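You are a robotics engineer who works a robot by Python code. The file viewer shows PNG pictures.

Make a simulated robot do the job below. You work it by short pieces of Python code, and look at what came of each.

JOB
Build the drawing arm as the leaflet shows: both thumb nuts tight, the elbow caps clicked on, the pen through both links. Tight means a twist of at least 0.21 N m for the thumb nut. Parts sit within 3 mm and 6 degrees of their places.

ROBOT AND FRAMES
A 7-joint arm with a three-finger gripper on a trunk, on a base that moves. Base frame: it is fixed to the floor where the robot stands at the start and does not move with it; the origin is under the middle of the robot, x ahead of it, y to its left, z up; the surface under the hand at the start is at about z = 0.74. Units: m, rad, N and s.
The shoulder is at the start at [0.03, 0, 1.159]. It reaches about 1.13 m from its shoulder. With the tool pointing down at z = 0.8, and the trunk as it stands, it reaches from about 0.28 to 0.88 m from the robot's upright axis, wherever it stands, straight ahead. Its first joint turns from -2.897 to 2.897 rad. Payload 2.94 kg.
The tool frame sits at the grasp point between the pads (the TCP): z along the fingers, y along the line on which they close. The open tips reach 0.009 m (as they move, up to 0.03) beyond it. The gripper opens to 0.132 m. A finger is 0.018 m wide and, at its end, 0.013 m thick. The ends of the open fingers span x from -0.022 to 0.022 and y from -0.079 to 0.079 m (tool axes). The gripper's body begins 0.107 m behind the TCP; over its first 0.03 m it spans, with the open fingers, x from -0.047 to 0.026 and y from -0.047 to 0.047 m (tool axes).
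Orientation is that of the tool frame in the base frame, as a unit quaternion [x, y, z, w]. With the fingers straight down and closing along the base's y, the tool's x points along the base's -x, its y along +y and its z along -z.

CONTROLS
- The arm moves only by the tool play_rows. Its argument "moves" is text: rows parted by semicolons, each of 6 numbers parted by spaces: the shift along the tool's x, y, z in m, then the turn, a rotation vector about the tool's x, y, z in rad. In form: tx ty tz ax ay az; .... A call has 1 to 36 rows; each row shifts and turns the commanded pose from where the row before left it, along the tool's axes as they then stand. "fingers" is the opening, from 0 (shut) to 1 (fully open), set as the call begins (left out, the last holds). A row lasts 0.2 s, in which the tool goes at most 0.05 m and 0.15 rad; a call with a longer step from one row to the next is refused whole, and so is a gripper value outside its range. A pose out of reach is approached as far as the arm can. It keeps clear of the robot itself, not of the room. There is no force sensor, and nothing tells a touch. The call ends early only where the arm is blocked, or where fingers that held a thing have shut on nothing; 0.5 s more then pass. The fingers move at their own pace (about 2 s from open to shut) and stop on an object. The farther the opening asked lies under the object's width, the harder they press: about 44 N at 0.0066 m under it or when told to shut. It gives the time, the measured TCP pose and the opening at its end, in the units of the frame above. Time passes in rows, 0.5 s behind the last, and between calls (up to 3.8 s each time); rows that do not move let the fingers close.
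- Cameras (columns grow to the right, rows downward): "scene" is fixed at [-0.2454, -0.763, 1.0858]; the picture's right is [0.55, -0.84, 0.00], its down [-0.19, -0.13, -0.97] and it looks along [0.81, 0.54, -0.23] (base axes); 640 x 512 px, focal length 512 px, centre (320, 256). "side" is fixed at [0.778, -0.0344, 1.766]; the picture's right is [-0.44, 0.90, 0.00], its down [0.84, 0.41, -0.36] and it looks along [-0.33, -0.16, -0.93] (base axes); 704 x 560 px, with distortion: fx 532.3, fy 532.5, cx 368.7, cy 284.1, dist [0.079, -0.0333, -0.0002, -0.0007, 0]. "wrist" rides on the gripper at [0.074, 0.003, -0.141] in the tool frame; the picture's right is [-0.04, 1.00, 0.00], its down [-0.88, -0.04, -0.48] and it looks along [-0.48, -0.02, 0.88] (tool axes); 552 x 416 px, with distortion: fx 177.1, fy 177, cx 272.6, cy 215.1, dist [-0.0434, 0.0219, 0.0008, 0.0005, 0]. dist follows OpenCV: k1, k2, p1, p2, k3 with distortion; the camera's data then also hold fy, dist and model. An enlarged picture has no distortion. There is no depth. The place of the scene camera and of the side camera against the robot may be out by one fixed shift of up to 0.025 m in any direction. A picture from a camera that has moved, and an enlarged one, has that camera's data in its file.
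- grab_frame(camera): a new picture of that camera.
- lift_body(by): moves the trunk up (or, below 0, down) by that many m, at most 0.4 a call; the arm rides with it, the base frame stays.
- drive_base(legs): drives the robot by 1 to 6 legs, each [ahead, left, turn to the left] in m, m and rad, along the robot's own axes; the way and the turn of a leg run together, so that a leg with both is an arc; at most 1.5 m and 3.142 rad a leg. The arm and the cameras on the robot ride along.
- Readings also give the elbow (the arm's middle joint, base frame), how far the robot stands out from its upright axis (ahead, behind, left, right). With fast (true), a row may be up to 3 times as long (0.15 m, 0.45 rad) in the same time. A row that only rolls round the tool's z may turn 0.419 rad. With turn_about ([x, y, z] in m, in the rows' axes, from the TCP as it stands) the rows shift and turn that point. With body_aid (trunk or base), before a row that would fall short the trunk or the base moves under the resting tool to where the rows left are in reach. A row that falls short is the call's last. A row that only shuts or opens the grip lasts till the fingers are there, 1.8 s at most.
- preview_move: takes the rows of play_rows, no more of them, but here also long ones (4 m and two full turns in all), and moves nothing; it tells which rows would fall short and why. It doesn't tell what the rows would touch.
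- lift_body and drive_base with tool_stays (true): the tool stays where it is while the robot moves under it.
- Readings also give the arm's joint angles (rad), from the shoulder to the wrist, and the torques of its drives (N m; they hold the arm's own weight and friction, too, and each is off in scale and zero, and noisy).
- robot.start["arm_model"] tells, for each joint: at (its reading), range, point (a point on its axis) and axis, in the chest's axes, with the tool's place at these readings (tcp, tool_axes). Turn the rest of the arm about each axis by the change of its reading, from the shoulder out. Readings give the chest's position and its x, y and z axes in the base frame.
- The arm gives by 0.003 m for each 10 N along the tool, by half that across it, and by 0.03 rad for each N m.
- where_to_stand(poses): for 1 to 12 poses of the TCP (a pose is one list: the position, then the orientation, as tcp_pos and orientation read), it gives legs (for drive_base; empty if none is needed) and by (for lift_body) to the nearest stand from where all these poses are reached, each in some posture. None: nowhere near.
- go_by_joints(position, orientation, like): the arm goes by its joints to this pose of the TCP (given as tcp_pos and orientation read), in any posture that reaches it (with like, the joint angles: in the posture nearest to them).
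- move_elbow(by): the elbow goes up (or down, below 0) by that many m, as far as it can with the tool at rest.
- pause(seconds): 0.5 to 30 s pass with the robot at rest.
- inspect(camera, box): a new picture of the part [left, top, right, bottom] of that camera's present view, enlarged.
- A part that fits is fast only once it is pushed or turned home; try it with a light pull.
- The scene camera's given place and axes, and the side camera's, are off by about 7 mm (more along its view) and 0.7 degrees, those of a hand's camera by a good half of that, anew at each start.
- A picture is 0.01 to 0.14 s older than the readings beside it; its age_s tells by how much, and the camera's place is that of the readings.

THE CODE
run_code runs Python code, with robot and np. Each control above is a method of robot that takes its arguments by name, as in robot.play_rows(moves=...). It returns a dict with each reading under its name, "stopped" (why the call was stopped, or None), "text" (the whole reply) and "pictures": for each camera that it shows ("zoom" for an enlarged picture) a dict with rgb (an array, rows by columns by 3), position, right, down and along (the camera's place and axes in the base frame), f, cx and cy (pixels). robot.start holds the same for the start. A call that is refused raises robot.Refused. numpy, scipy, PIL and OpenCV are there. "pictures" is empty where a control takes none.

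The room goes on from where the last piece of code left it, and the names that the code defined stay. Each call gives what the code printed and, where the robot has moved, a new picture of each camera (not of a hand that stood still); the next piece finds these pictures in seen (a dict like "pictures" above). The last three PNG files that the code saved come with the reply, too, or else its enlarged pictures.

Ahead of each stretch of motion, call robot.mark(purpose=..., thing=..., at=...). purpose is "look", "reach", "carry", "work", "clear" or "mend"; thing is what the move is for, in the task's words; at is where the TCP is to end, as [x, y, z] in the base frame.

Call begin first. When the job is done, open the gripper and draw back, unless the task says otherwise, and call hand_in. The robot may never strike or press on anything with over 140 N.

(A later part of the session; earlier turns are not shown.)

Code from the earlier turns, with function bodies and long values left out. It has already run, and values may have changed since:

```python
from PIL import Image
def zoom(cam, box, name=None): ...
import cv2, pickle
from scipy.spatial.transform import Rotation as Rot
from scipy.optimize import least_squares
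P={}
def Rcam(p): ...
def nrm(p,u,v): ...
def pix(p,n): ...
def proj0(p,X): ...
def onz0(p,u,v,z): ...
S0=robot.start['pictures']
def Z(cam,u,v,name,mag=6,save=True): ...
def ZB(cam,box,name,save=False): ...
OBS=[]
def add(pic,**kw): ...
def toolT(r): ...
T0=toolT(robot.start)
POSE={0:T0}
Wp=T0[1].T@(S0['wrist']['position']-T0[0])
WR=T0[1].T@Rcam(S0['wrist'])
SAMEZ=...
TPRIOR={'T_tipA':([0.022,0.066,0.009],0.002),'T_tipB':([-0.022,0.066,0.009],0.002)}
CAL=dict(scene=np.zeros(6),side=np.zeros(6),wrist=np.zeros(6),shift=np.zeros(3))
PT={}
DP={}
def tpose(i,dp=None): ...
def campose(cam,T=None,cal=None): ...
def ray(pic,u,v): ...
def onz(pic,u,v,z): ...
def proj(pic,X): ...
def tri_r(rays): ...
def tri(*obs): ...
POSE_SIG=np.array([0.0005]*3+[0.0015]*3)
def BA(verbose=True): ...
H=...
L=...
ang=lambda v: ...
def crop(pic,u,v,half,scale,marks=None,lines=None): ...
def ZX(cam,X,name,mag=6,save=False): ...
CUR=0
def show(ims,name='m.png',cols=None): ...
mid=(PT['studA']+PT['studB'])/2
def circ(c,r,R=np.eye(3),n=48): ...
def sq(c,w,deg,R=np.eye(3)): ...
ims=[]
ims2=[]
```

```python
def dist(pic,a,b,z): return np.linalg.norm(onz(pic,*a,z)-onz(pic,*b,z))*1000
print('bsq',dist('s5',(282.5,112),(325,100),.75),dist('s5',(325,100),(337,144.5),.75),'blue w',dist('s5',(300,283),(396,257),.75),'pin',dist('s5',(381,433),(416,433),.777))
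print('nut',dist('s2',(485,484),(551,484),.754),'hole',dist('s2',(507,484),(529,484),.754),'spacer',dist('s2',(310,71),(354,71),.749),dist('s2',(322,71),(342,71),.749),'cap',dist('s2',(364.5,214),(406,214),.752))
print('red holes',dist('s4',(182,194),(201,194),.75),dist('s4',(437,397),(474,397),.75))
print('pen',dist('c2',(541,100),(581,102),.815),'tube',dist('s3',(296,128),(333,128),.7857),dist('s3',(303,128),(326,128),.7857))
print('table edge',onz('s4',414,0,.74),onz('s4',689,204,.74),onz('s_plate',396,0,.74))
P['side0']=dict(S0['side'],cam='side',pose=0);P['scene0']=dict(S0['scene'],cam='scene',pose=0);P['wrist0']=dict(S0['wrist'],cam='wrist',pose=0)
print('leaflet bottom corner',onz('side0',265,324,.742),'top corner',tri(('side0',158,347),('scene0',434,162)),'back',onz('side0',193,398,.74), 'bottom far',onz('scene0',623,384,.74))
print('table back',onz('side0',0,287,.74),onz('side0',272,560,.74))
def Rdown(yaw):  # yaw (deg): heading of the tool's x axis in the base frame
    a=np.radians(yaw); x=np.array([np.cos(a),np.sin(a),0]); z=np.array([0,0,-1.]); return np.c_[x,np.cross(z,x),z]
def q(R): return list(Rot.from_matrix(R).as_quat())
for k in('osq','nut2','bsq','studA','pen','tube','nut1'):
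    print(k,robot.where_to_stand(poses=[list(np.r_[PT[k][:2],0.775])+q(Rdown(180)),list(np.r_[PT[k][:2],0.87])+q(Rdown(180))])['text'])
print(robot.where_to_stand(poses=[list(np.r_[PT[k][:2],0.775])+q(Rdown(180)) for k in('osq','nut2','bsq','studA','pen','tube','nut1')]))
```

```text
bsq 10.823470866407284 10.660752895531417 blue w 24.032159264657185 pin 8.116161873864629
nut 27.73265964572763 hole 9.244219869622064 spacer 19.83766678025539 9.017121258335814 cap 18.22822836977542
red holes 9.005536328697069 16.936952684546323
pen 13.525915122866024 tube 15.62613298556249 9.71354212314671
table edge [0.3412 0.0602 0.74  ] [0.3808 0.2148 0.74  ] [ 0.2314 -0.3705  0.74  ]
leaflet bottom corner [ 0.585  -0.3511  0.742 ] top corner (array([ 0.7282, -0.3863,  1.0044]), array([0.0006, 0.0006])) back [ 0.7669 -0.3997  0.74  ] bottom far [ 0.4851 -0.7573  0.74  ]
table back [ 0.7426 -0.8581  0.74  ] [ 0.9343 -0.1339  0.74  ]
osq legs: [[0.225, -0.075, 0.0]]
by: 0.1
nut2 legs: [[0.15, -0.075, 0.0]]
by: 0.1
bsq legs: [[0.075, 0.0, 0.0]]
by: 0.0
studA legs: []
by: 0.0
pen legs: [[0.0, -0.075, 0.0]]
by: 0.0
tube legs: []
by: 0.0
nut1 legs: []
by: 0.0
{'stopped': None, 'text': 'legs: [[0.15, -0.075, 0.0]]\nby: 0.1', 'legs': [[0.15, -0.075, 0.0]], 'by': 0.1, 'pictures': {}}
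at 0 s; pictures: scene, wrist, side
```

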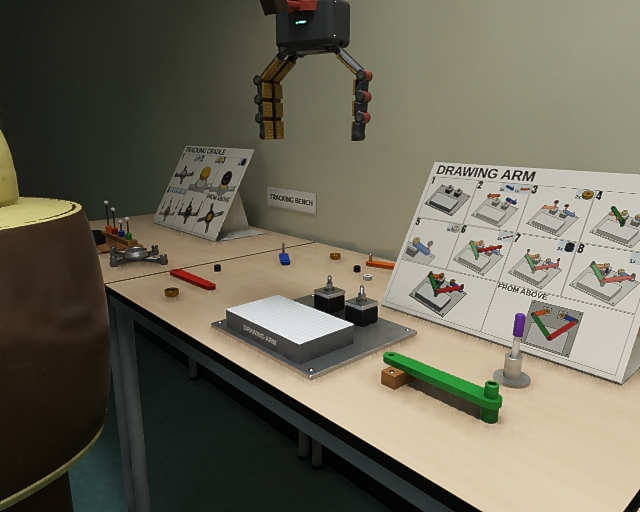

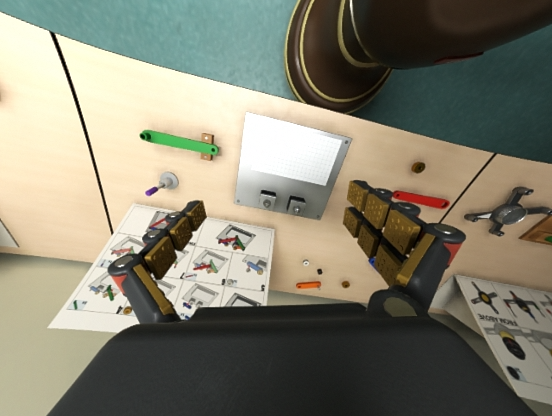

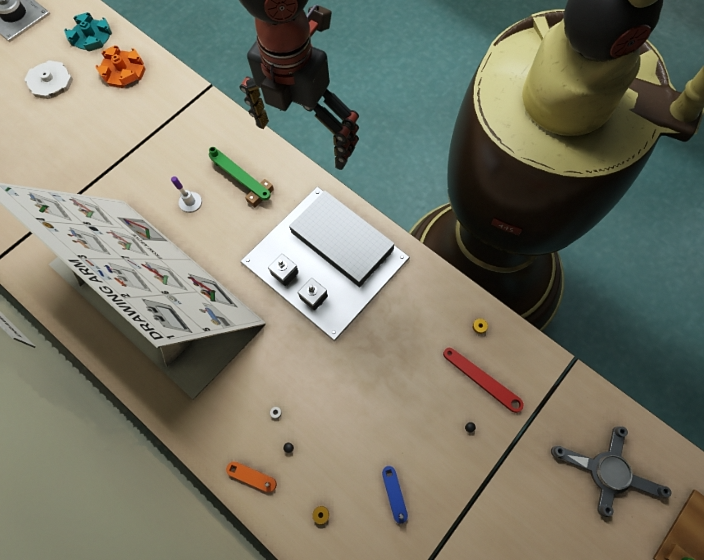

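```python
from scipy.spatial.transform import Slerp
print(robot.start['tcp_pos'],robot.start['orientation'])
CMD=[T0[0].copy(),Rdown(180)]
def rows_of(poses,start=None):
    p,R=start or CMD; out=[]
    for p2,R2 in poses:
        out.append(np.r_[R.T@(np.array(p2)-p),Rot.from_matrix(R.T@R2).as_rotvec()]); p,R=np.array(p2),R2
    return out
def txt(rows): return '; '.join(' '.join('%.6f'%x for x in r) for r in rows)
def prev(poses):
    r=robot.preview_move(moves=txt(rows_of(poses))); print(r['text']); return r
oc=(PT['osq']+PT['opin'])/2
prev([([0.6,-0.23,1.0],Rdown(230)),([oc[0],oc[1],0.85],Rdown(273.5)),([oc[0],oc[1],0.771],Rdown(273.5))])
prev([([0.6,-0.2,1.0],Rdown(180)),([.839,-.092,0.85],Rdown(180)),([.839,-.092,0.771],Rdown(180))])
prev([([.419,-.632,0.95],Rdown(180)),([.419,-.632,0.84],Rdown(180))]);
```

```text
[0.3577, -0.3471, 1.0639] [0.0, 1.0, 0.001, -0.001]
every row is in reach
every row is in reach
every row is in reach
at 0 s; pictures: scene, wrist, side
```

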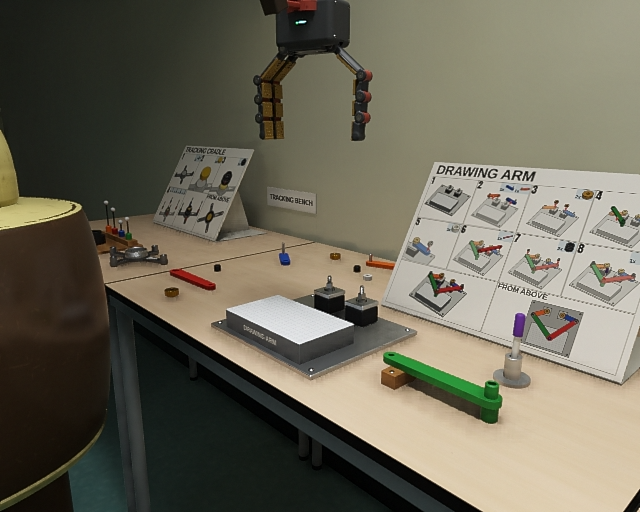

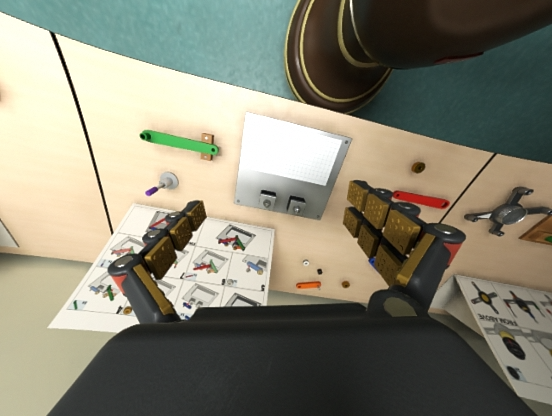

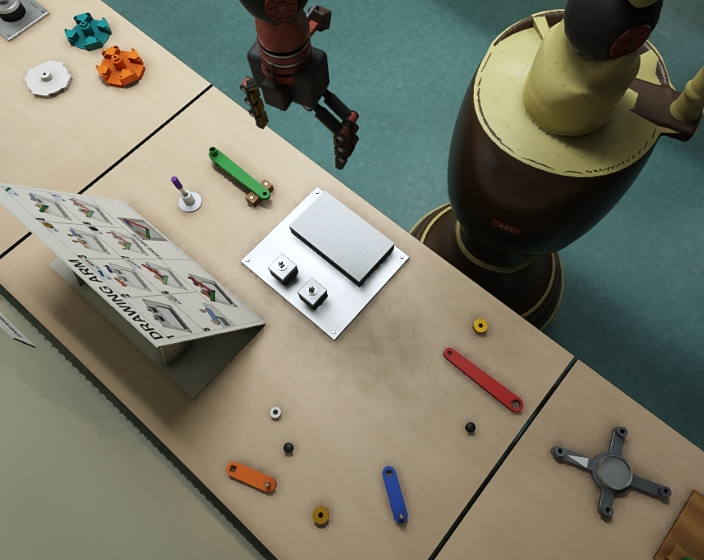

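```python
LOG={0:robot.start}
def after(r):
    global CUR
    CUR+=1; POSE[CUR]=toolT(r); LOG[CUR]=r; r['cmd']=(CMD[0].copy(),CMD[1].copy())
    t,R=POSE[CUR]
    print('#%d t=%.1f'%(CUR,r['t']),'tcp',t,'err mm',np.round((t-CMD[0])*1e3,1),'rot err',np.round(Rot.from_matrix(R@CMD[1].T).as_rotvec(),4),'w',r['gripper_width'],'stopped',r['stopped'])
    print('   q',r['joint angles'],'tau',r['joint torques'],'chest',r['chest position'])
    return r
def play(poses,fingers=None):
    rows=rows_of(poses); kw={} if fingers is None else dict(fingers=float(fingers))
    assert len(rows)<=36,len(rows)
    r=robot.play_rows(moves=txt(rows),**kw); CMD[0]=np.array(poses[-1][0],float); CMD[1]=poses[-1][1].copy()
    return after(r)
def path(vias,R1=None,vmax=0.042,wmax=0.14,blend=0.05,rot=(0,1),slow_end=0.006,slow_start=0.008):
    """rounded polyline from CMD through vias; eased speed; turning between the fractions rot of the way"""
    p0,R0=CMD; R1=R0 if R1 is None else R1
    W=[p0]+[np.array(v,float) for v in vias]; pts=[W[0]]
    for i in range(1,len(W)-1):
        a,b,c=W[i-1],W[i],W[i+1]; la,lc=np.linalg.norm(a-b),np.linalg.norm(c-b)
        s=b+(a-b)/la*min(blend,la*.5); e=b+(c-b)/lc*min(blend,lc*.5)
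        pts+=[(1-t)**2*s+2*t*(1-t)*b+t*t*e for t in np.linspace(0,1,15)]
    pts=np.array(pts+[W[-1]]); S=np.r_[0,np.cumsum(np.linalg.norm(np.diff(pts,axis=0),axis=1)+1e-12)]; Ln=S[-1]
    rv=R1 if np.shape(R1)==(3,) else Rot.from_matrix(R0.T@R1).as_rotvec(); an=np.linalg.norm(rv)
    u=np.linspace(0,1,2001); fr=np.clip((u-rot[0])/(rot[1]-rot[0]),0,1); um=(u[1:]+u[:-1])/2
    v=np.minimum(vmax,np.minimum(np.sqrt(slow_start**2+0.022*um*Ln),np.sqrt(slow_end**2+0.016*(1-um)*Ln)))
    T=np.r_[0,np.cumsum(np.maximum(np.diff(u)*Ln/v,np.diff(fr)*an/wmax))]; n=max(1,int(np.ceil(T[-1])))
    out=[]
    for t in np.linspace(0,T[-1],n+1)[1:]:
        uu=np.interp(t,T,u); out.append((np.array([np.interp(uu*Ln,S,pts[:,k]) for k in range(3)]),R0@Rot.from_rotvec(rv*np.interp(uu,u,fr)).as_matrix()))
    return out
def mark(p,t,at): robot.mark(purpose=p,thing=t,at=[float(x) for x in at])
goal=np.r_[oc[:2],0.815]
ps=path([[0.55,-0.21,0.96],[oc[0]-0.02,oc[1]+0.005,0.87],goal],Rdown(273.5),blend=0.12,rot=(0.05,0.9)); print(len(ps))
prev(ps)
mark('reach','orange crank',np.r_[oc[:2],0.772])
r=play(ps,0.045/0.132)
w=r['pictures']['wrist'] if 'wrist' in r['pictures'] else robot.grab_frame(camera='wrist')['pictures']['wrist']
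t,R=POSE[CUR]; print(R.T@(w['position']-t),Rot.from_matrix(WR.T@R.T@Rcam(w)).as_rotvec())
```

```text
18
every row is in reach
#1 t=4.9 tcp [ 0.8378 -0.2274  0.818 ] err mm [-0.  3.  3.] rot err [-0.0015  0.0014 -0.0017] w 0.0449 stopped None
   q [0.276, 1.244, 0.169, 0.581, -0.002, 1.14, -1.906] tau [0.38, -43.37, -28.55, -13.7, -0.08, 0.42, 0.07] chest [0.0089, -0.002, 1.1573]
[ 0.0737  0.0041 -0.14  ] [ 0.0006 -0.0003  0.0017]
at 5 s; pictures: scene, wrist, side
```

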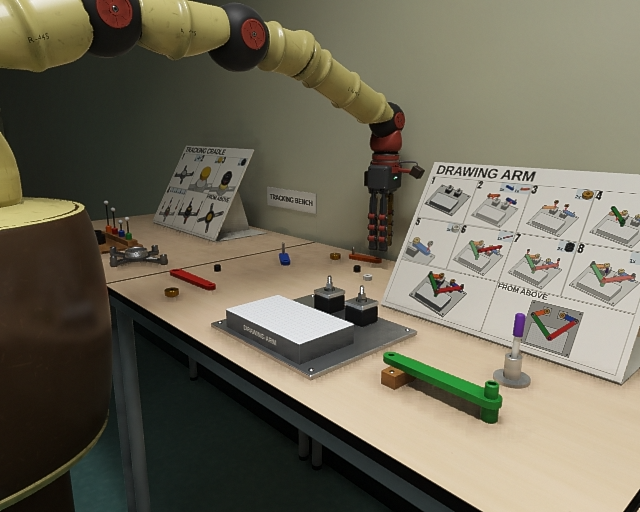

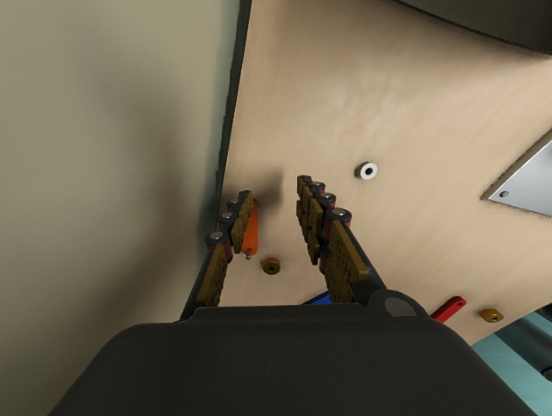

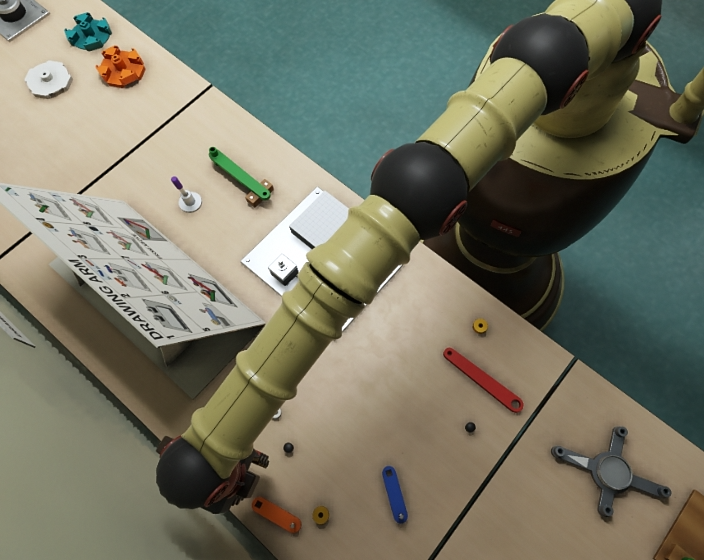

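```python
def ZZ(cam,u,v,name,mag=6,save=True):
    Z(cam,u,v,name,mag,save); P[name]['pose']=CUR; return P[name]
ZZ('side',278,490,'s7',5);ZZ('scene',368,245,'c7',6);ZZ('wrist',290,220,'w7',2.8);
```

```text
at 5 s; pictures: s7.png, c7.png, w7.png
```

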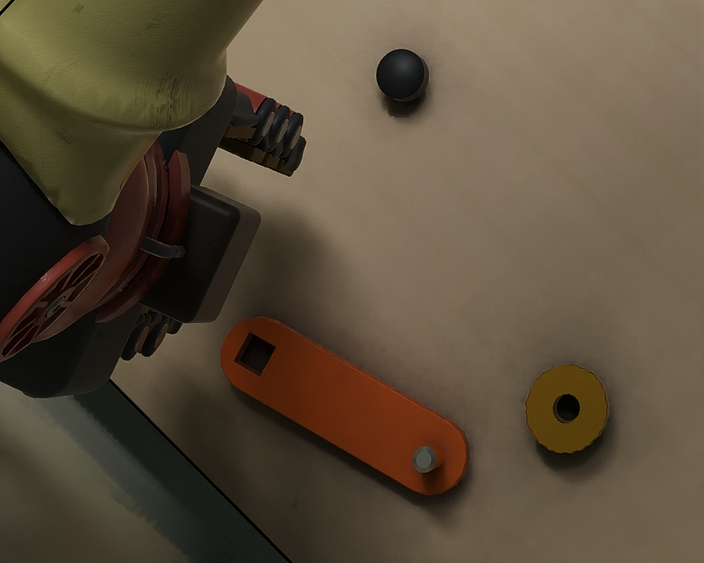

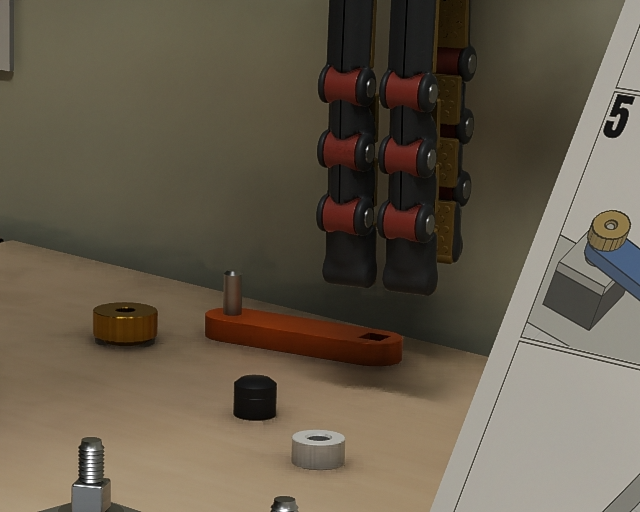

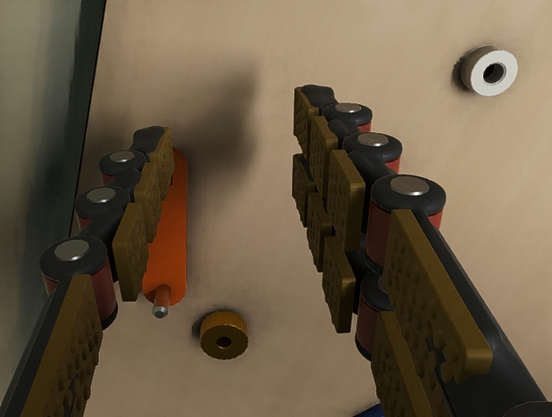

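```python
ZZ('wrist',480,305,'w8',6);ZZ('wrist',500,190,'w9',6);ZZ('wrist',268,235,'w10',6);
```

```text
at 5 s; pictures: w8.png, w9.png, w10.png
```

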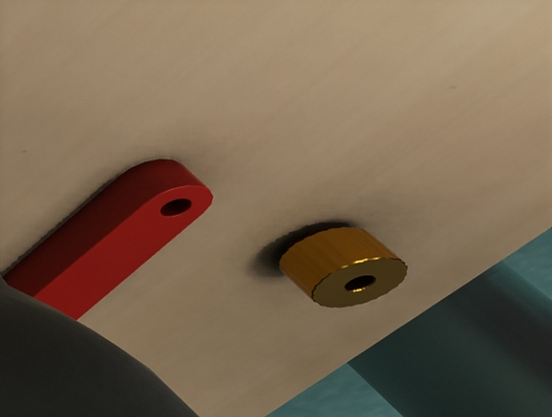

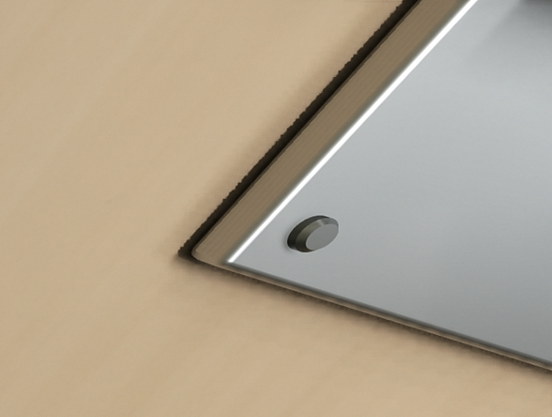

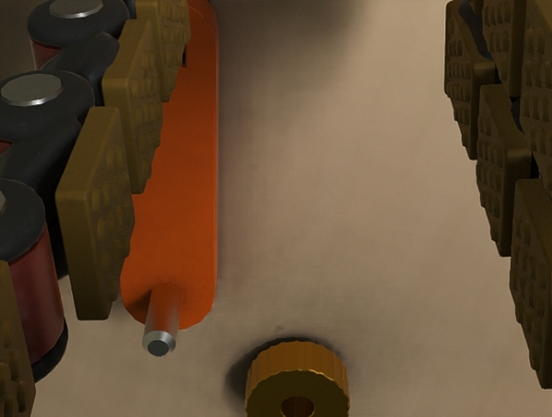

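```python
add('s7',osq2=(257,354.5),opin2=(424,460),nut2=(566.5,408))
add('c7',opin2=(233,272.5),osq2=(374.5,336),nut2=(125,309.5),spacer=(320,437.5),studB=(91,440))
add('w7',spacer=(494.5,72.5),nut2=(223.5,341.5))
add('w10',opin2=(158,348));add('w8',rsm=(176,207),nut1=(360.5,283));add('w9',sc4=(321,236.5,1.5))
add('c7',T_a1_45=(434,94),T_a2_45=(433,160),T_a3_45=(431,226),T_s1_45=(473,63),T_s2_45=(470,126),T_s3_45=(467,189))
add('w7',T_a1_45=(409,185),T_a2_45=(373,139),T_a3_45=(349,108),T_s1_45=(71,251),T_s2_45=(100,196),T_s3_45=(122,157))
SAMEZ[5]=['osq','bsq','osq2','rsm']
POSE_SIG=np.array([0.001]*3+[0.002]*3)
BA()
for a,b in(('studA','studB'),('osq2','opin2'),('rsm','rbig'),('ghole','tube'),('sc1','sc2'),('sc1','sc3'),('pa1','pa2')): print(a,b,np.linalg.norm((PT[a]-PT[b])[:2]),ang(PT[b]-PT[a]))
```

```text
rms 0.36231599791481306 cost 16.78839754432807
scene [-0.0012  0.0005  0.0003 -0.0186  0.0038  0.0011]
side [-0.0004 -0.0001  0.0033 -0.0011 -0.0035  0.0009]
wrist [-0.0036  0.0021  0.0019  0.0025  0.0018 -0.0011]
shift [-0.0079  0.0045 -0.0117]
T_a1_45 [ 0.0232  0.0381 -0.0512] [0.0015 0.0014 0.0015]
T_a2_45 [ 0.0232  0.0374 -0.0253] [0.0015 0.0014 0.0015]
T_a3_45 [0.0229 0.0371 0.0009] [0.0015 0.0014 0.0016]
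T_s1_45 [ 0.01   -0.0351 -0.0517] [0.0016 0.0017 0.0016]
T_s2_45 [ 0.0098 -0.0346 -0.0257] [0.0015 0.0017 0.0016]
T_s3_45 [ 0.0098 -0.0337  0.0004] [0.0015 0.0017 0.0016]
T_tipA [0.0227 0.0669 0.009 ] [0.0017 0.0015 0.0014]
T_tipB [-0.0216  0.0666  0.009 ] [0.0017 0.0015 0.0014]
bpin [0.7794 0.0311 0.7789] [0.0015 0.0014 0.0019]
bs1 [ 0.3144 -0.4998  0.7602] [0.0018 0.0022 0.0019]
bs2 [ 0.3567 -0.5108  0.7602] [0.0018 0.0022 0.0019]
bsq [ 0.7269 -0.0153  0.7502] [0.0013 0.0013 0.0019]
cap1 [0.5917 0.0842 0.7551] [0.0014 0.0015 0.0019]
cap2 [ 0.7663 -0.1956  0.7551] [0.0016 0.0015 0.0019]
ghole [ 0.3405 -0.4859  0.7699] [0.0018 0.0021 0.0018]
nut1 [0.4061 0.0305 0.7543] [0.0013 0.0013 0.0019]
nut2 [ 0.8377 -0.0921  0.7542] [0.0017 0.0014 0.0019]
opin [ 0.8345 -0.196   0.7686] [0.0017 0.0015 0.0019]
opin2 [ 0.8711 -0.1261  0.7689] [0.0018 0.0015 0.0019]
osq [ 0.839  -0.2657  0.7502] [0.0017 0.0017 0.0019]
osq2 [ 0.8693 -0.1958  0.7502] [0.0018 0.0016 0.0019]
pa1 [ 0.2834 -0.3725  0.7791] [0.0018 0.0018 0.0018]
pa2 [ 0.3311 -0.1897  0.779 ] [0.0015 0.0013 0.0018]
pa3 [ 0.436  -0.2167  0.7791] [0.0012 0.0013 0.0018]
pa4 [ 0.3887 -0.3997  0.779 ] [0.0015 0.0018 0.0018]
pen [ 0.4179 -0.6324  0.8345] [0.002  0.0027 0.0018]
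rbig [0.517  0.1435 0.7502] [0.0013 0.0016 0.0019]
rsm [ 0.4819 -0.002   0.7502] [0.0011 0.0012 0.0019]
sc1 [ 0.2786 -0.3956  0.7498] [0.0018 0.0019 0.0018]
sc2 [ 0.3382 -0.1676  0.7499] [0.0014 0.0013 0.0018]
sc3 [ 0.482  -0.4487  0.7499] [0.0015 0.002  0.0018]
sc4 [ 0.5416 -0.2209  0.7499] [0.0011 0.0012 0.0018]
spacer [ 0.7232 -0.2473  0.7498] [0.0013 0.0014 0.0018]
studA [ 0.4746 -0.3665  0.8122] [0.0013 0.0016 0.0017]
studB [ 0.4951 -0.2891  0.8122] [0.0011 0.0014 0.0017]
tube [ 0.3026 -0.6306  0.7861] [0.0021 0.0027 0.0018]
pose 0 [-0.      0.      0.      0.      0.0007  0.0004]
pose 1 [ 0.     -0.      0.      0.0001  0.0004  0.    ]
studA studB 0.08010786237833892 75.2211756919691
osq2 opin2 0.0697031466013248 88.48886023018152
rsm rbig 0.14970921715198204 76.43149945908448
ghole tube 0.1496222349986968 -104.68516098174761
sc1 sc2 0.23560319847681488 75.34055768265807
sc1 sc3 0.21027355133782594 -14.653438643481499
pa1 pa2 0.18897803940007832 75.38598001163761
at 5 s; pictures: none, as the robot has not moved
```

```python
oc=(PT['osq2']+PT['opin2'])/2; oy=ang(PT['osq2']-PT['opin2'])
print(oc,oy, 'wall foot',onz('s7',0,420,0.0),onz('s7',150,563,0.0))
prev([([oc[0],oc[1],0.812],Rdown(oy)),([oc[0],oc[1],0.768],Rdown(oy))])
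for dx in(0.003,0.006,0.01): prev([([oc[0]+dx,oc[1],0.812],Rdown(oy)),([oc[0]+dx,oc[1],0.768],Rdown(oy))])
```

```text
[ 0.8702 -0.161   0.7596] -91.51113976981848 wall foot [ 1.0422 -0.4386  0.    ] [ 1.0694 -0.3187  0.    ]
every row is in reach
every row is in reach
every row is in reach
would fall short: row 2 (row 2: the arm is stretched; short by 0.023 m and 0.0 rad; the last pose is in reach with the trunk moved by -0.05 m; with body_aid the robot looks for a place from which the rows are in reach)
at 5 s; pictures: scene, wrist, side
```

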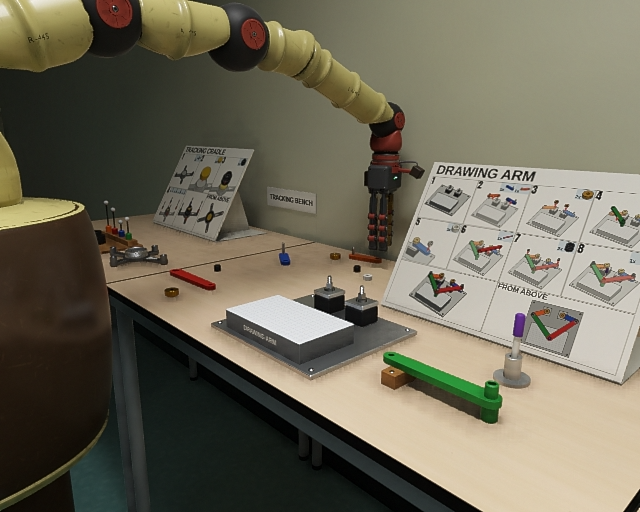

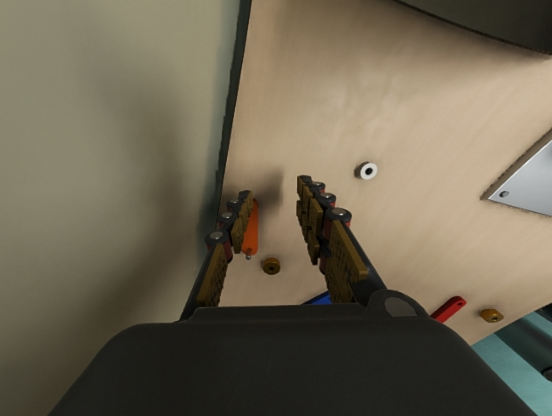

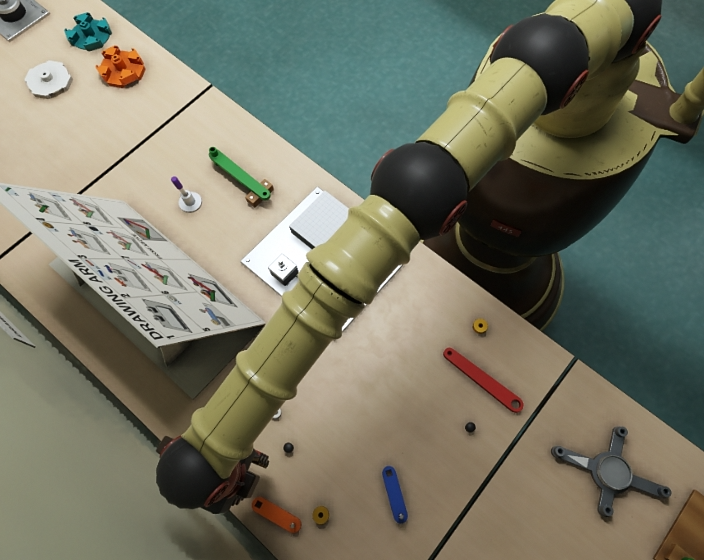

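```python
def camtool():
    w=robot.grab_frame(camera='wrist')['pictures']['wrist']; R=Rcam(w)@WR.T
    LOG[CUR]['camtool']=(w['position']-R@np.array([0.074,0.003,-0.141]),R); return LOG[CUR]['camtool']
ct=camtool(); print(ct[0],Rot.from_matrix(ct[1]@CMD[1].T).as_rotvec())
print(LOG[1]['text'])
CMD[0]=(POSE[CUR][0]+ct[0])/2
goal=np.r_[oc[:2],0.775]
ps=path([np.r_[oc[:2],0.812],goal],Rdown(oy),blend=0.02,rot=(0,0.6),vmax=0.02,slow_end=0.003)
mark('reach','orange crank',goal)
r=play(ps)
ct=camtool(); print(ct[0],Rot.from_matrix(ct[1]@CMD[1].T).as_rotvec())
ZX('scene',goal,'c8',6,True);ZZ('wrist',272,205,'w11',4);ZX('side',goal,'s8',6,True);
```

```text
[ 0.8368 -0.2272  0.817 ] [-0.0021  0.0019 -0.0033]
t: 4.9
tcp_pos: [0.8378, -0.2274, 0.818]
orientation: [0.728, -0.686, 0.0, 0.001]
gripper_width: 0.0449
joint angles: [0.276, 1.244, 0.169, 0.581, -0.002, 1.14, -1.906]
joint torques: [0.38, -43.37, -28.55, -13.7, -0.08, 0.42, 0.07]
elbow: [0.4513, -0.1186, 1.2246]
joints allow a turn about the tool's z of: [4.887, -1.047]
trunk travel left (down, up): [-0.223, 0.317]
robot x, y, heading: [0.003, 0.0023, 0.0]
stands out: [0.894, 0.27, 0.27, 0.323]
chest position: [0.0089, -0.002, 1.1573]
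chest axes: [[1.0, 0.0, -0.007], [0.0, 1.0, 0.0009], [0.007, -0.0009, 1.0]]
#2 t=7.5 tcp [ 0.8674 -0.1636  0.7725] err mm [-2.8 -2.6 -2.5] rot err [-0.0014  0.0043  0.0009] w 0.0449 stopped None
   q [0.194, 1.44, 0.075, 0.428, -0.002, 1.197, -1.738] tau [0.3, -44.34, -28.7, -14.0, -0.06, 0.42, 0.1] chest [0.008, -0.0005, 1.1582]
[ 0.8671 -0.1616  0.774 ] [-0.0018  0.0056  0.0024]
at 8 s; pictures: scene, wrist, side, c8.png, w11.png, s8.png
```

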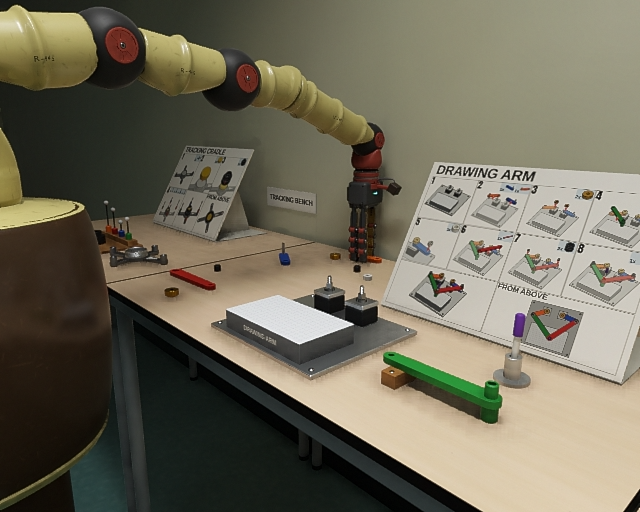

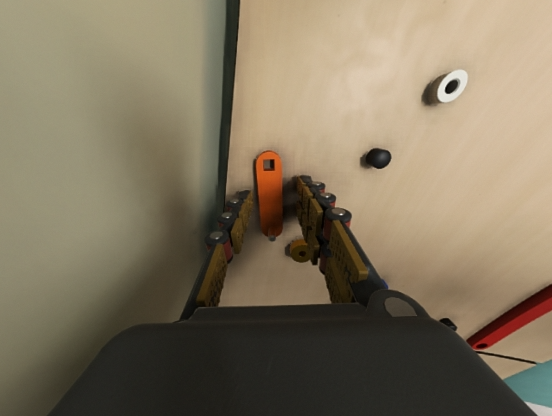

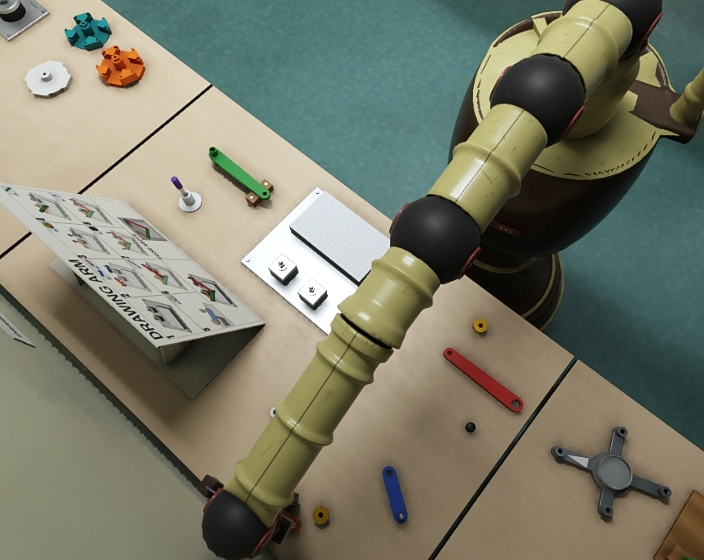

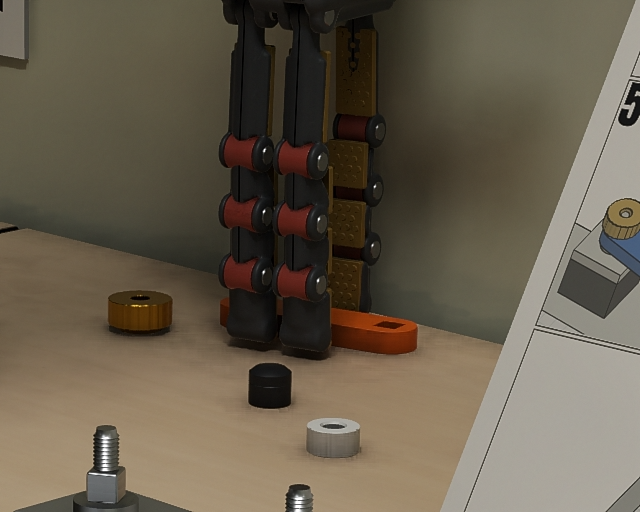

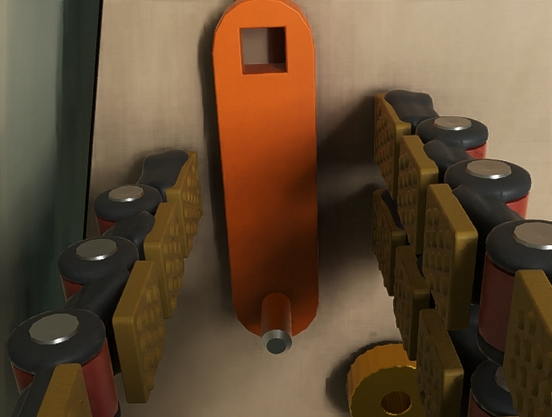

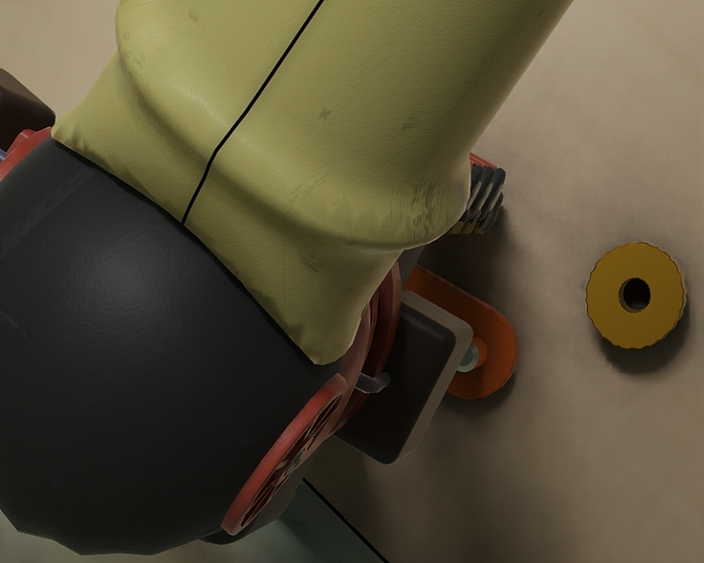

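```python
ZZ('wrist',445,90,'w12',6);ZZ('wrist',485,335,'w13',6)
ims=[crop('c8',310,300,80,4)]
show(ims)
```

```text
at 8 s; pictures: w12.png, w13.png, m.png
```

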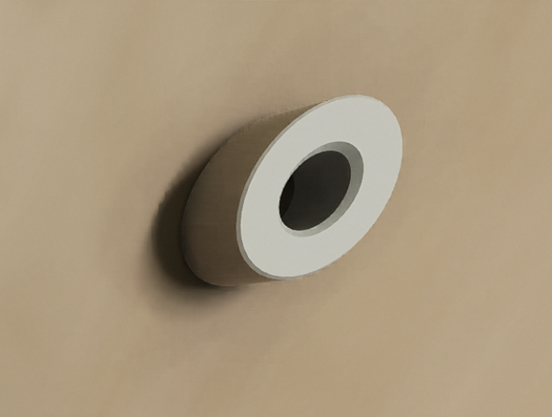

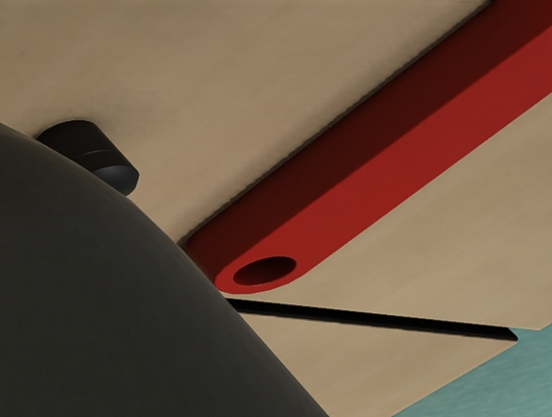

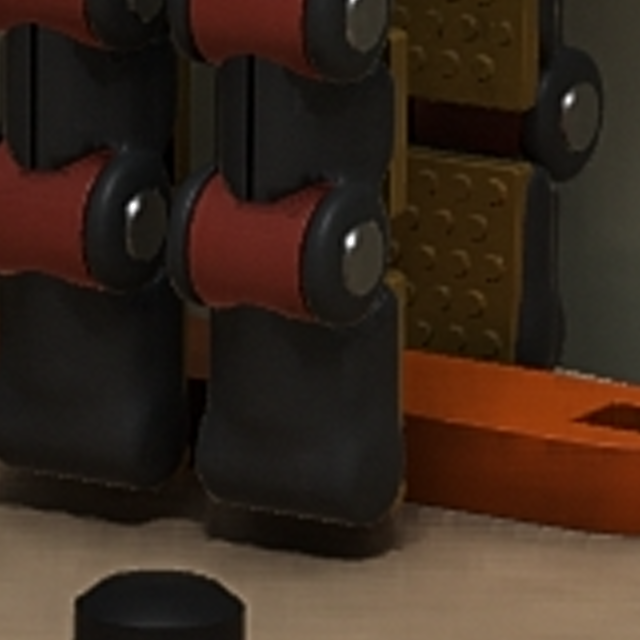

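```python
add('w12',spacer=(318,189,2));add('w13',rbig=(264,271))
add('w11',osq2=(264,50.5),opin2=(275.5,345),nut2=(396.5,402.5),T_a3_45=(453,123),T_a2_45=(489,168.5),T_s1_45=(53.5,327.5),T_s2_45=(94.5,250),T_s3_45=(125.5,193.5))
add('c8',T_a1_45=(323,160),T_a2_45=(322,222),T_a3_45=(321,284),T_s1_45=(379,130),T_s2_45=(377,189.5),T_s3_45=(375,249),osq2=(388.5,325))
BA(False)
for k in('T_a3_45','T_s3_45','osq2','opin2','studA','studB','rsm'): print(k,PT[k])
t,R=tpose(CUR); print(t,Rot.from_matrix(R@CMD[1].T).as_rotvec())
for k in('osq2','opin2'): print(k,R.T@(PT[k]-t))
def tray(pic,u,v):
    o,d=ray(pic,u,v); t,R=tpose(P[pic]['pose']); return R.T@(o-t),R.T@d
def tplane(pic,u,v,ax,val):
    o,d=tray(pic,u,v); return o+d*(val-o[ax])/d[ax]
print('pad corner',tri_r([tray('c8',230+403/4,220+492/4),tray('w11',377,95)]))
print(tplane('w11',374,190,2,.029),tplane('w11',196,152,2,.029),tplane('w11',202,214,2,.029))
```

```text
rms 0.39881997790040835 cost 24.52221828714518
scene [-0.0019  0.0007 -0.0011 -0.0188  0.005   0.0012]
side [-0.001   0.0003  0.0024 -0.0011 -0.0032  0.002 ]
wrist [-0.0042  0.0021  0.0016  0.0032  0.0018 -0.0008]
shift [-0.0082  0.0041 -0.012 ]
pose 0 [-0.0001 -0.0001 -0.0003 -0.0004  0.0004 -0.0003]
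pose 1 [ 0.     -0.0009 -0.0007  0.0005  0.0001 -0.0004]
pose 2 [ 0.0001  0.001   0.0012 -0.0008  0.0007  0.0011]
T_a3_45 [0.0231 0.0364 0.0008]
T_s3_45 [ 0.01   -0.0345  0.0006]
osq2 [ 0.8698 -0.1971  0.7492]
opin2 [ 0.8718 -0.1271  0.7682]
studA [ 0.4745 -0.3674  0.8115]
studB [ 0.495  -0.2899  0.8115]
rsm [ 0.4821 -0.0024  0.7492]
[ 0.8675 -0.1626  0.7737] [-0.0022  0.005   0.0021]
osq2 [ 0.0344 -0.0033  0.0246]
opin2 [-0.0356 -0.0035  0.0053]
pad corner [0.0216 0.0239 0.0287]
[-0.0039  0.0238  0.029 ] [ 0.0086 -0.0221  0.029 ] [-0.009  -0.0222  0.029 ]
at 8 s; pictures: none, as the robot has not moved
```

```python
def nudge(d,rv=None,n=None,fingers=None,step=0.004,about=None):
    """straight move by d (base frame), turning by rv (base frame) about the point 'about' (offset from the TCP)"""
    d=np.array(d,float); rv=np.zeros(3) if rv is None else np.array(rv,float); a=np.zeros(3) if about is None else np.array(about,float)
    n=n or max(1,int(np.ceil(max(np.linalg.norm(d)/step,np.linalg.norm(rv)/0.1))))
    ps=[]
    for k in range(1,n+1):
        Q=Rot.from_rotvec(rv*k/n).as_matrix(); ps.append((CMD[0]+d*k/n+a-Q@a,Q@CMD[1]))
    return play(ps,fingers)
def grip(w): return play([(CMD[0],CMD[1])],w/0.132)
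mark('reach','orange crank',CMD[0]+[0.0035,0,-0.003])
nudge([0.0035,0,-0.003],n=2)
r=grip(0)
ZX('scene',CMD[0],'c9',6,True);ZZ('wrist',272,198,'w14',3.8);
```

```text
#3 t=8.3 tcp [ 0.8738 -0.1621  0.7715] err mm [ 0.1 -1.1 -0.5] rot err [-0.0014  0.0043  0.0009] w 0.0449 stopped None
   q [0.192, 1.517, 0.016, 0.361, -0.002, 1.244, -1.738] tau [0.53, -44.56, -27.95, -13.46, -0.03, 0.33, 0.06] chest [0.0084, -0.0005, 1.1582]
#4 t=9.7 tcp [ 0.8735 -0.1624  0.7715] err mm [-0.2 -1.4 -0.5] rot err [-0.0028  0.0029  0.0009] w 0.0241 stopped None
   q [0.192, 1.508, 0.028, 0.363, -0.003, 1.239, -1.737] tau [0.53, -43.96, -28.25, -13.67, -0.03, 0.23, 0.04] chest [0.0081, -0.0005, 1.1582]
at 10 s; pictures: scene, wrist, side, c9.png, w14.png
```

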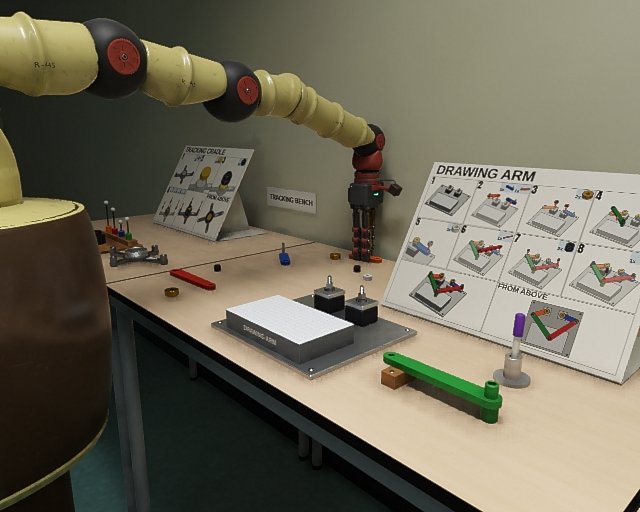

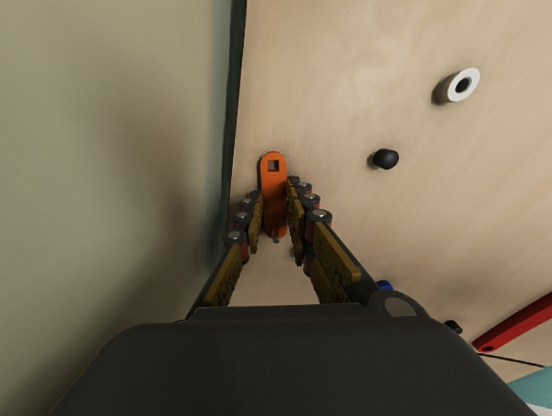

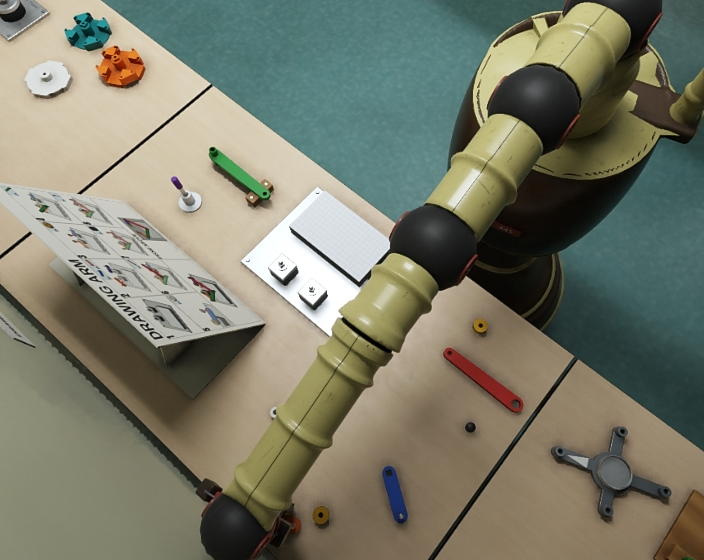

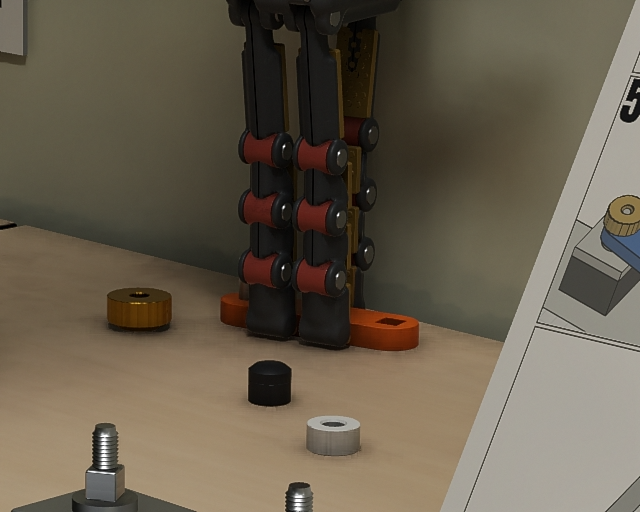

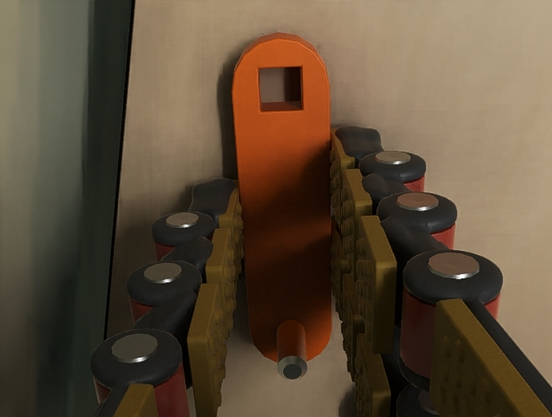

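```python
t,R=tpose(CUR)
h=np.mean([onz('w14',*c,0.7493) for c in((258.5,67),(302,66.5),(303,110.5),(260,111))],0); hT=R.T@(h-t); print(h,hT,R.T@(onz('w14',292,371.5,0.7683)-t))
Rg=Rdown(105.3+180)
goal=PT['studB']+[0,0,0.010+0.006]-Rg@hT
ps=path([CMD[0]+[-0.005,0,0.06],[0.62,-0.22,0.88],goal+[0,0,0.025],goal],Rg,blend=0.05,rot=(0.15,0.85),slow_start=0.004); print(len(ps))
mark('carry','orange crank',goal-[0,0,0.029])
r=play(ps)
ZX('scene',PT['studB'],'c10',6,True);ZX('wrist',PT['studB'],'w15',6,True);ZX('side',PT['studB'],'s10',6,True);
```

```text
[ 0.8719 -0.1965  0.7493] [0.0341 0.0007 0.0223] [-0.0368  0.0008  0.0031]
15
#5 t=13.9 tcp [ 0.4868 -0.2577  0.8477] err mm [ 0.1 -0.9 -2.1] rot err [-0.0004  0.0028 -0.0004] w 0.0241 stopped None
   q [0.513, 0.297, 0.717, 1.6, -0.005, 0.524, -2.346] tau [0.63, -26.4, -22.43, -8.56, 0.05, 0.27, 0.04] chest [0.0052, -0.001, 1.1579]
at 14 s; pictures: scene, wrist, side, c10.png, w15.png, s10.png
```

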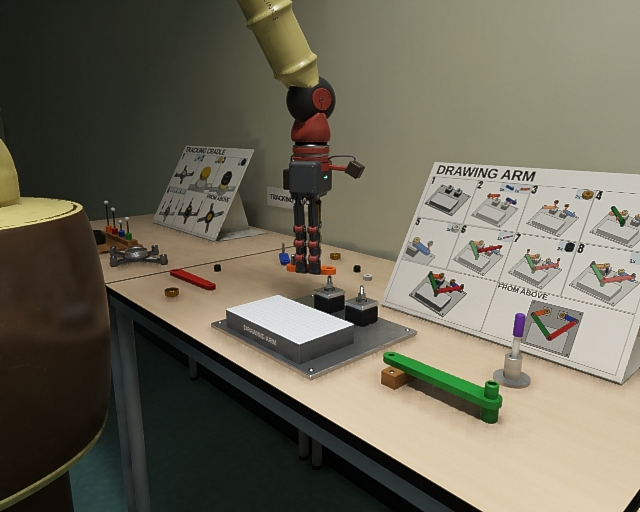

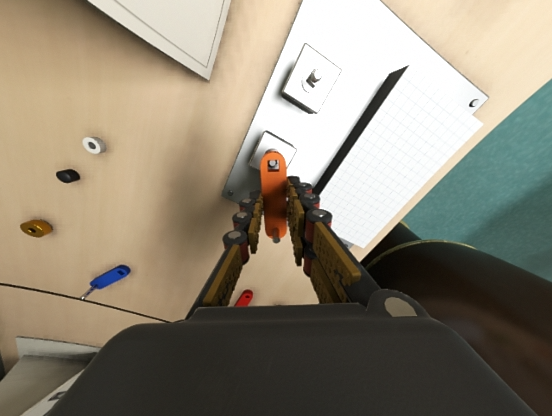

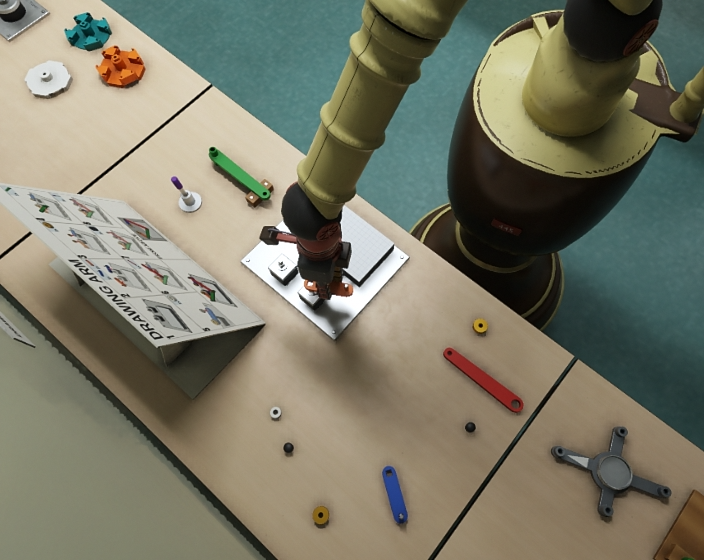

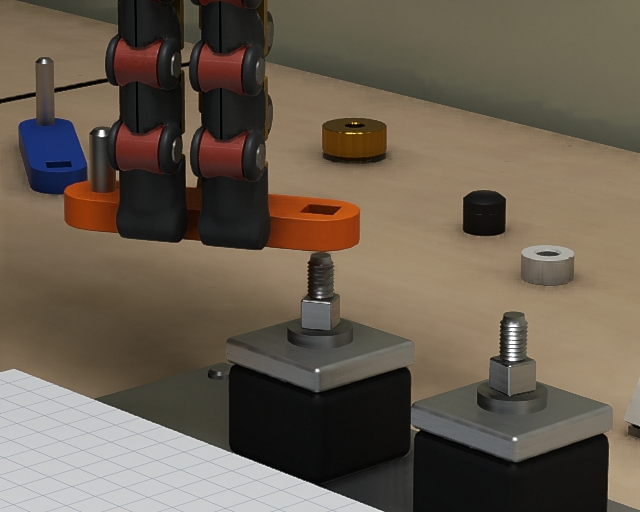

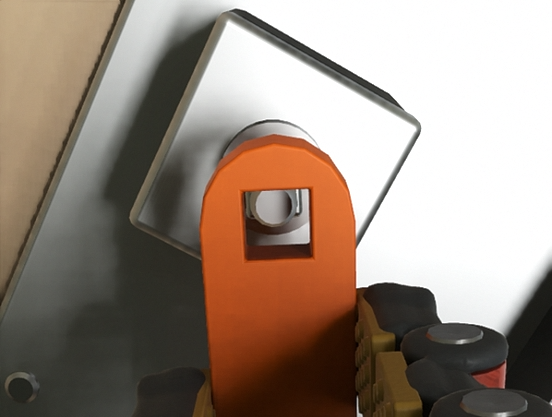

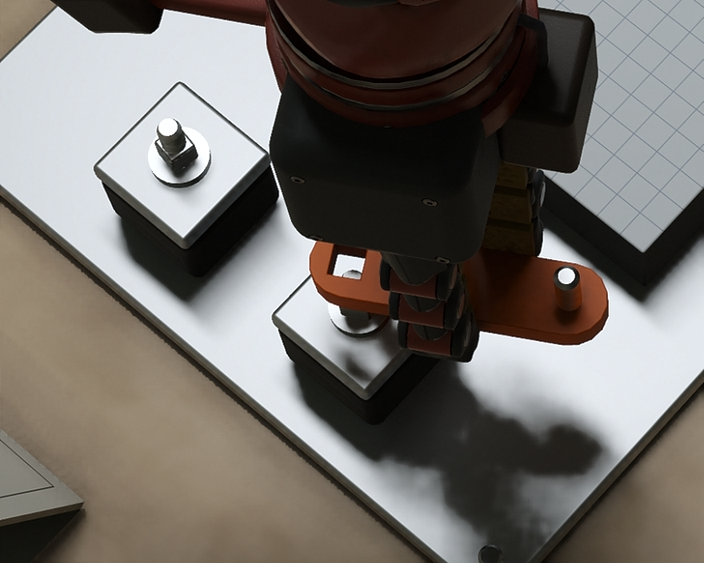

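```python
def landmarks(names,cam='wrist',half=50,scale=3,cols=4,out='m.png'):
    ims=[]
    for k in names:
        X=PT[k]
        if k.startswith('T_'): t,R=tpose(CUR); X=t+R@X
        nm='%s%d_%s'%(cam[:2],CUR,k); ZX(cam,X,nm); u,v=np.round(proj(nm,X)[0]); P[nm]['crop']=(u-half,v-half,scale,len(ims)%cols,len(ims)//cols,2*half*scale)
        im=crop(nm,u,v,half,scale); cv2.putText(im,k,(4,14),0,0.5,(255,0,0),1); ims.append(im)
    show(ims,out,cols)
def addm(cam='wrist',**kw):
    for k,v in kw.items():
        nm='%s%d_%s'%(cam[:2],CUR,k); u0,v0,s,i,j,n=P[nm]['crop']
        OBS.append((nm,k,u0+(v[0]-i*n)/s,v0+(v[1]-j*n)/s,v[2] if len(v)>2 else 1.0))
PT['T_osq']=hT; PT['T_opin']=np.array([-0.0368,0.0008,0.0031])
landmarks(['studA','studB','sc4','sc1','spacer','nut2','bsq','bpin','rsm','pa4','T_osq','T_opin'])
landmarks(['T_osq','T_opin','studB','studA'],'scene',25,6,out='m2.png')
landmarks(['T_osq','T_opin','studB','studA'],'side',25,6,out='m3.png')
```

```text
at 14 s; pictures: m.png, m2.png, m3.png
```

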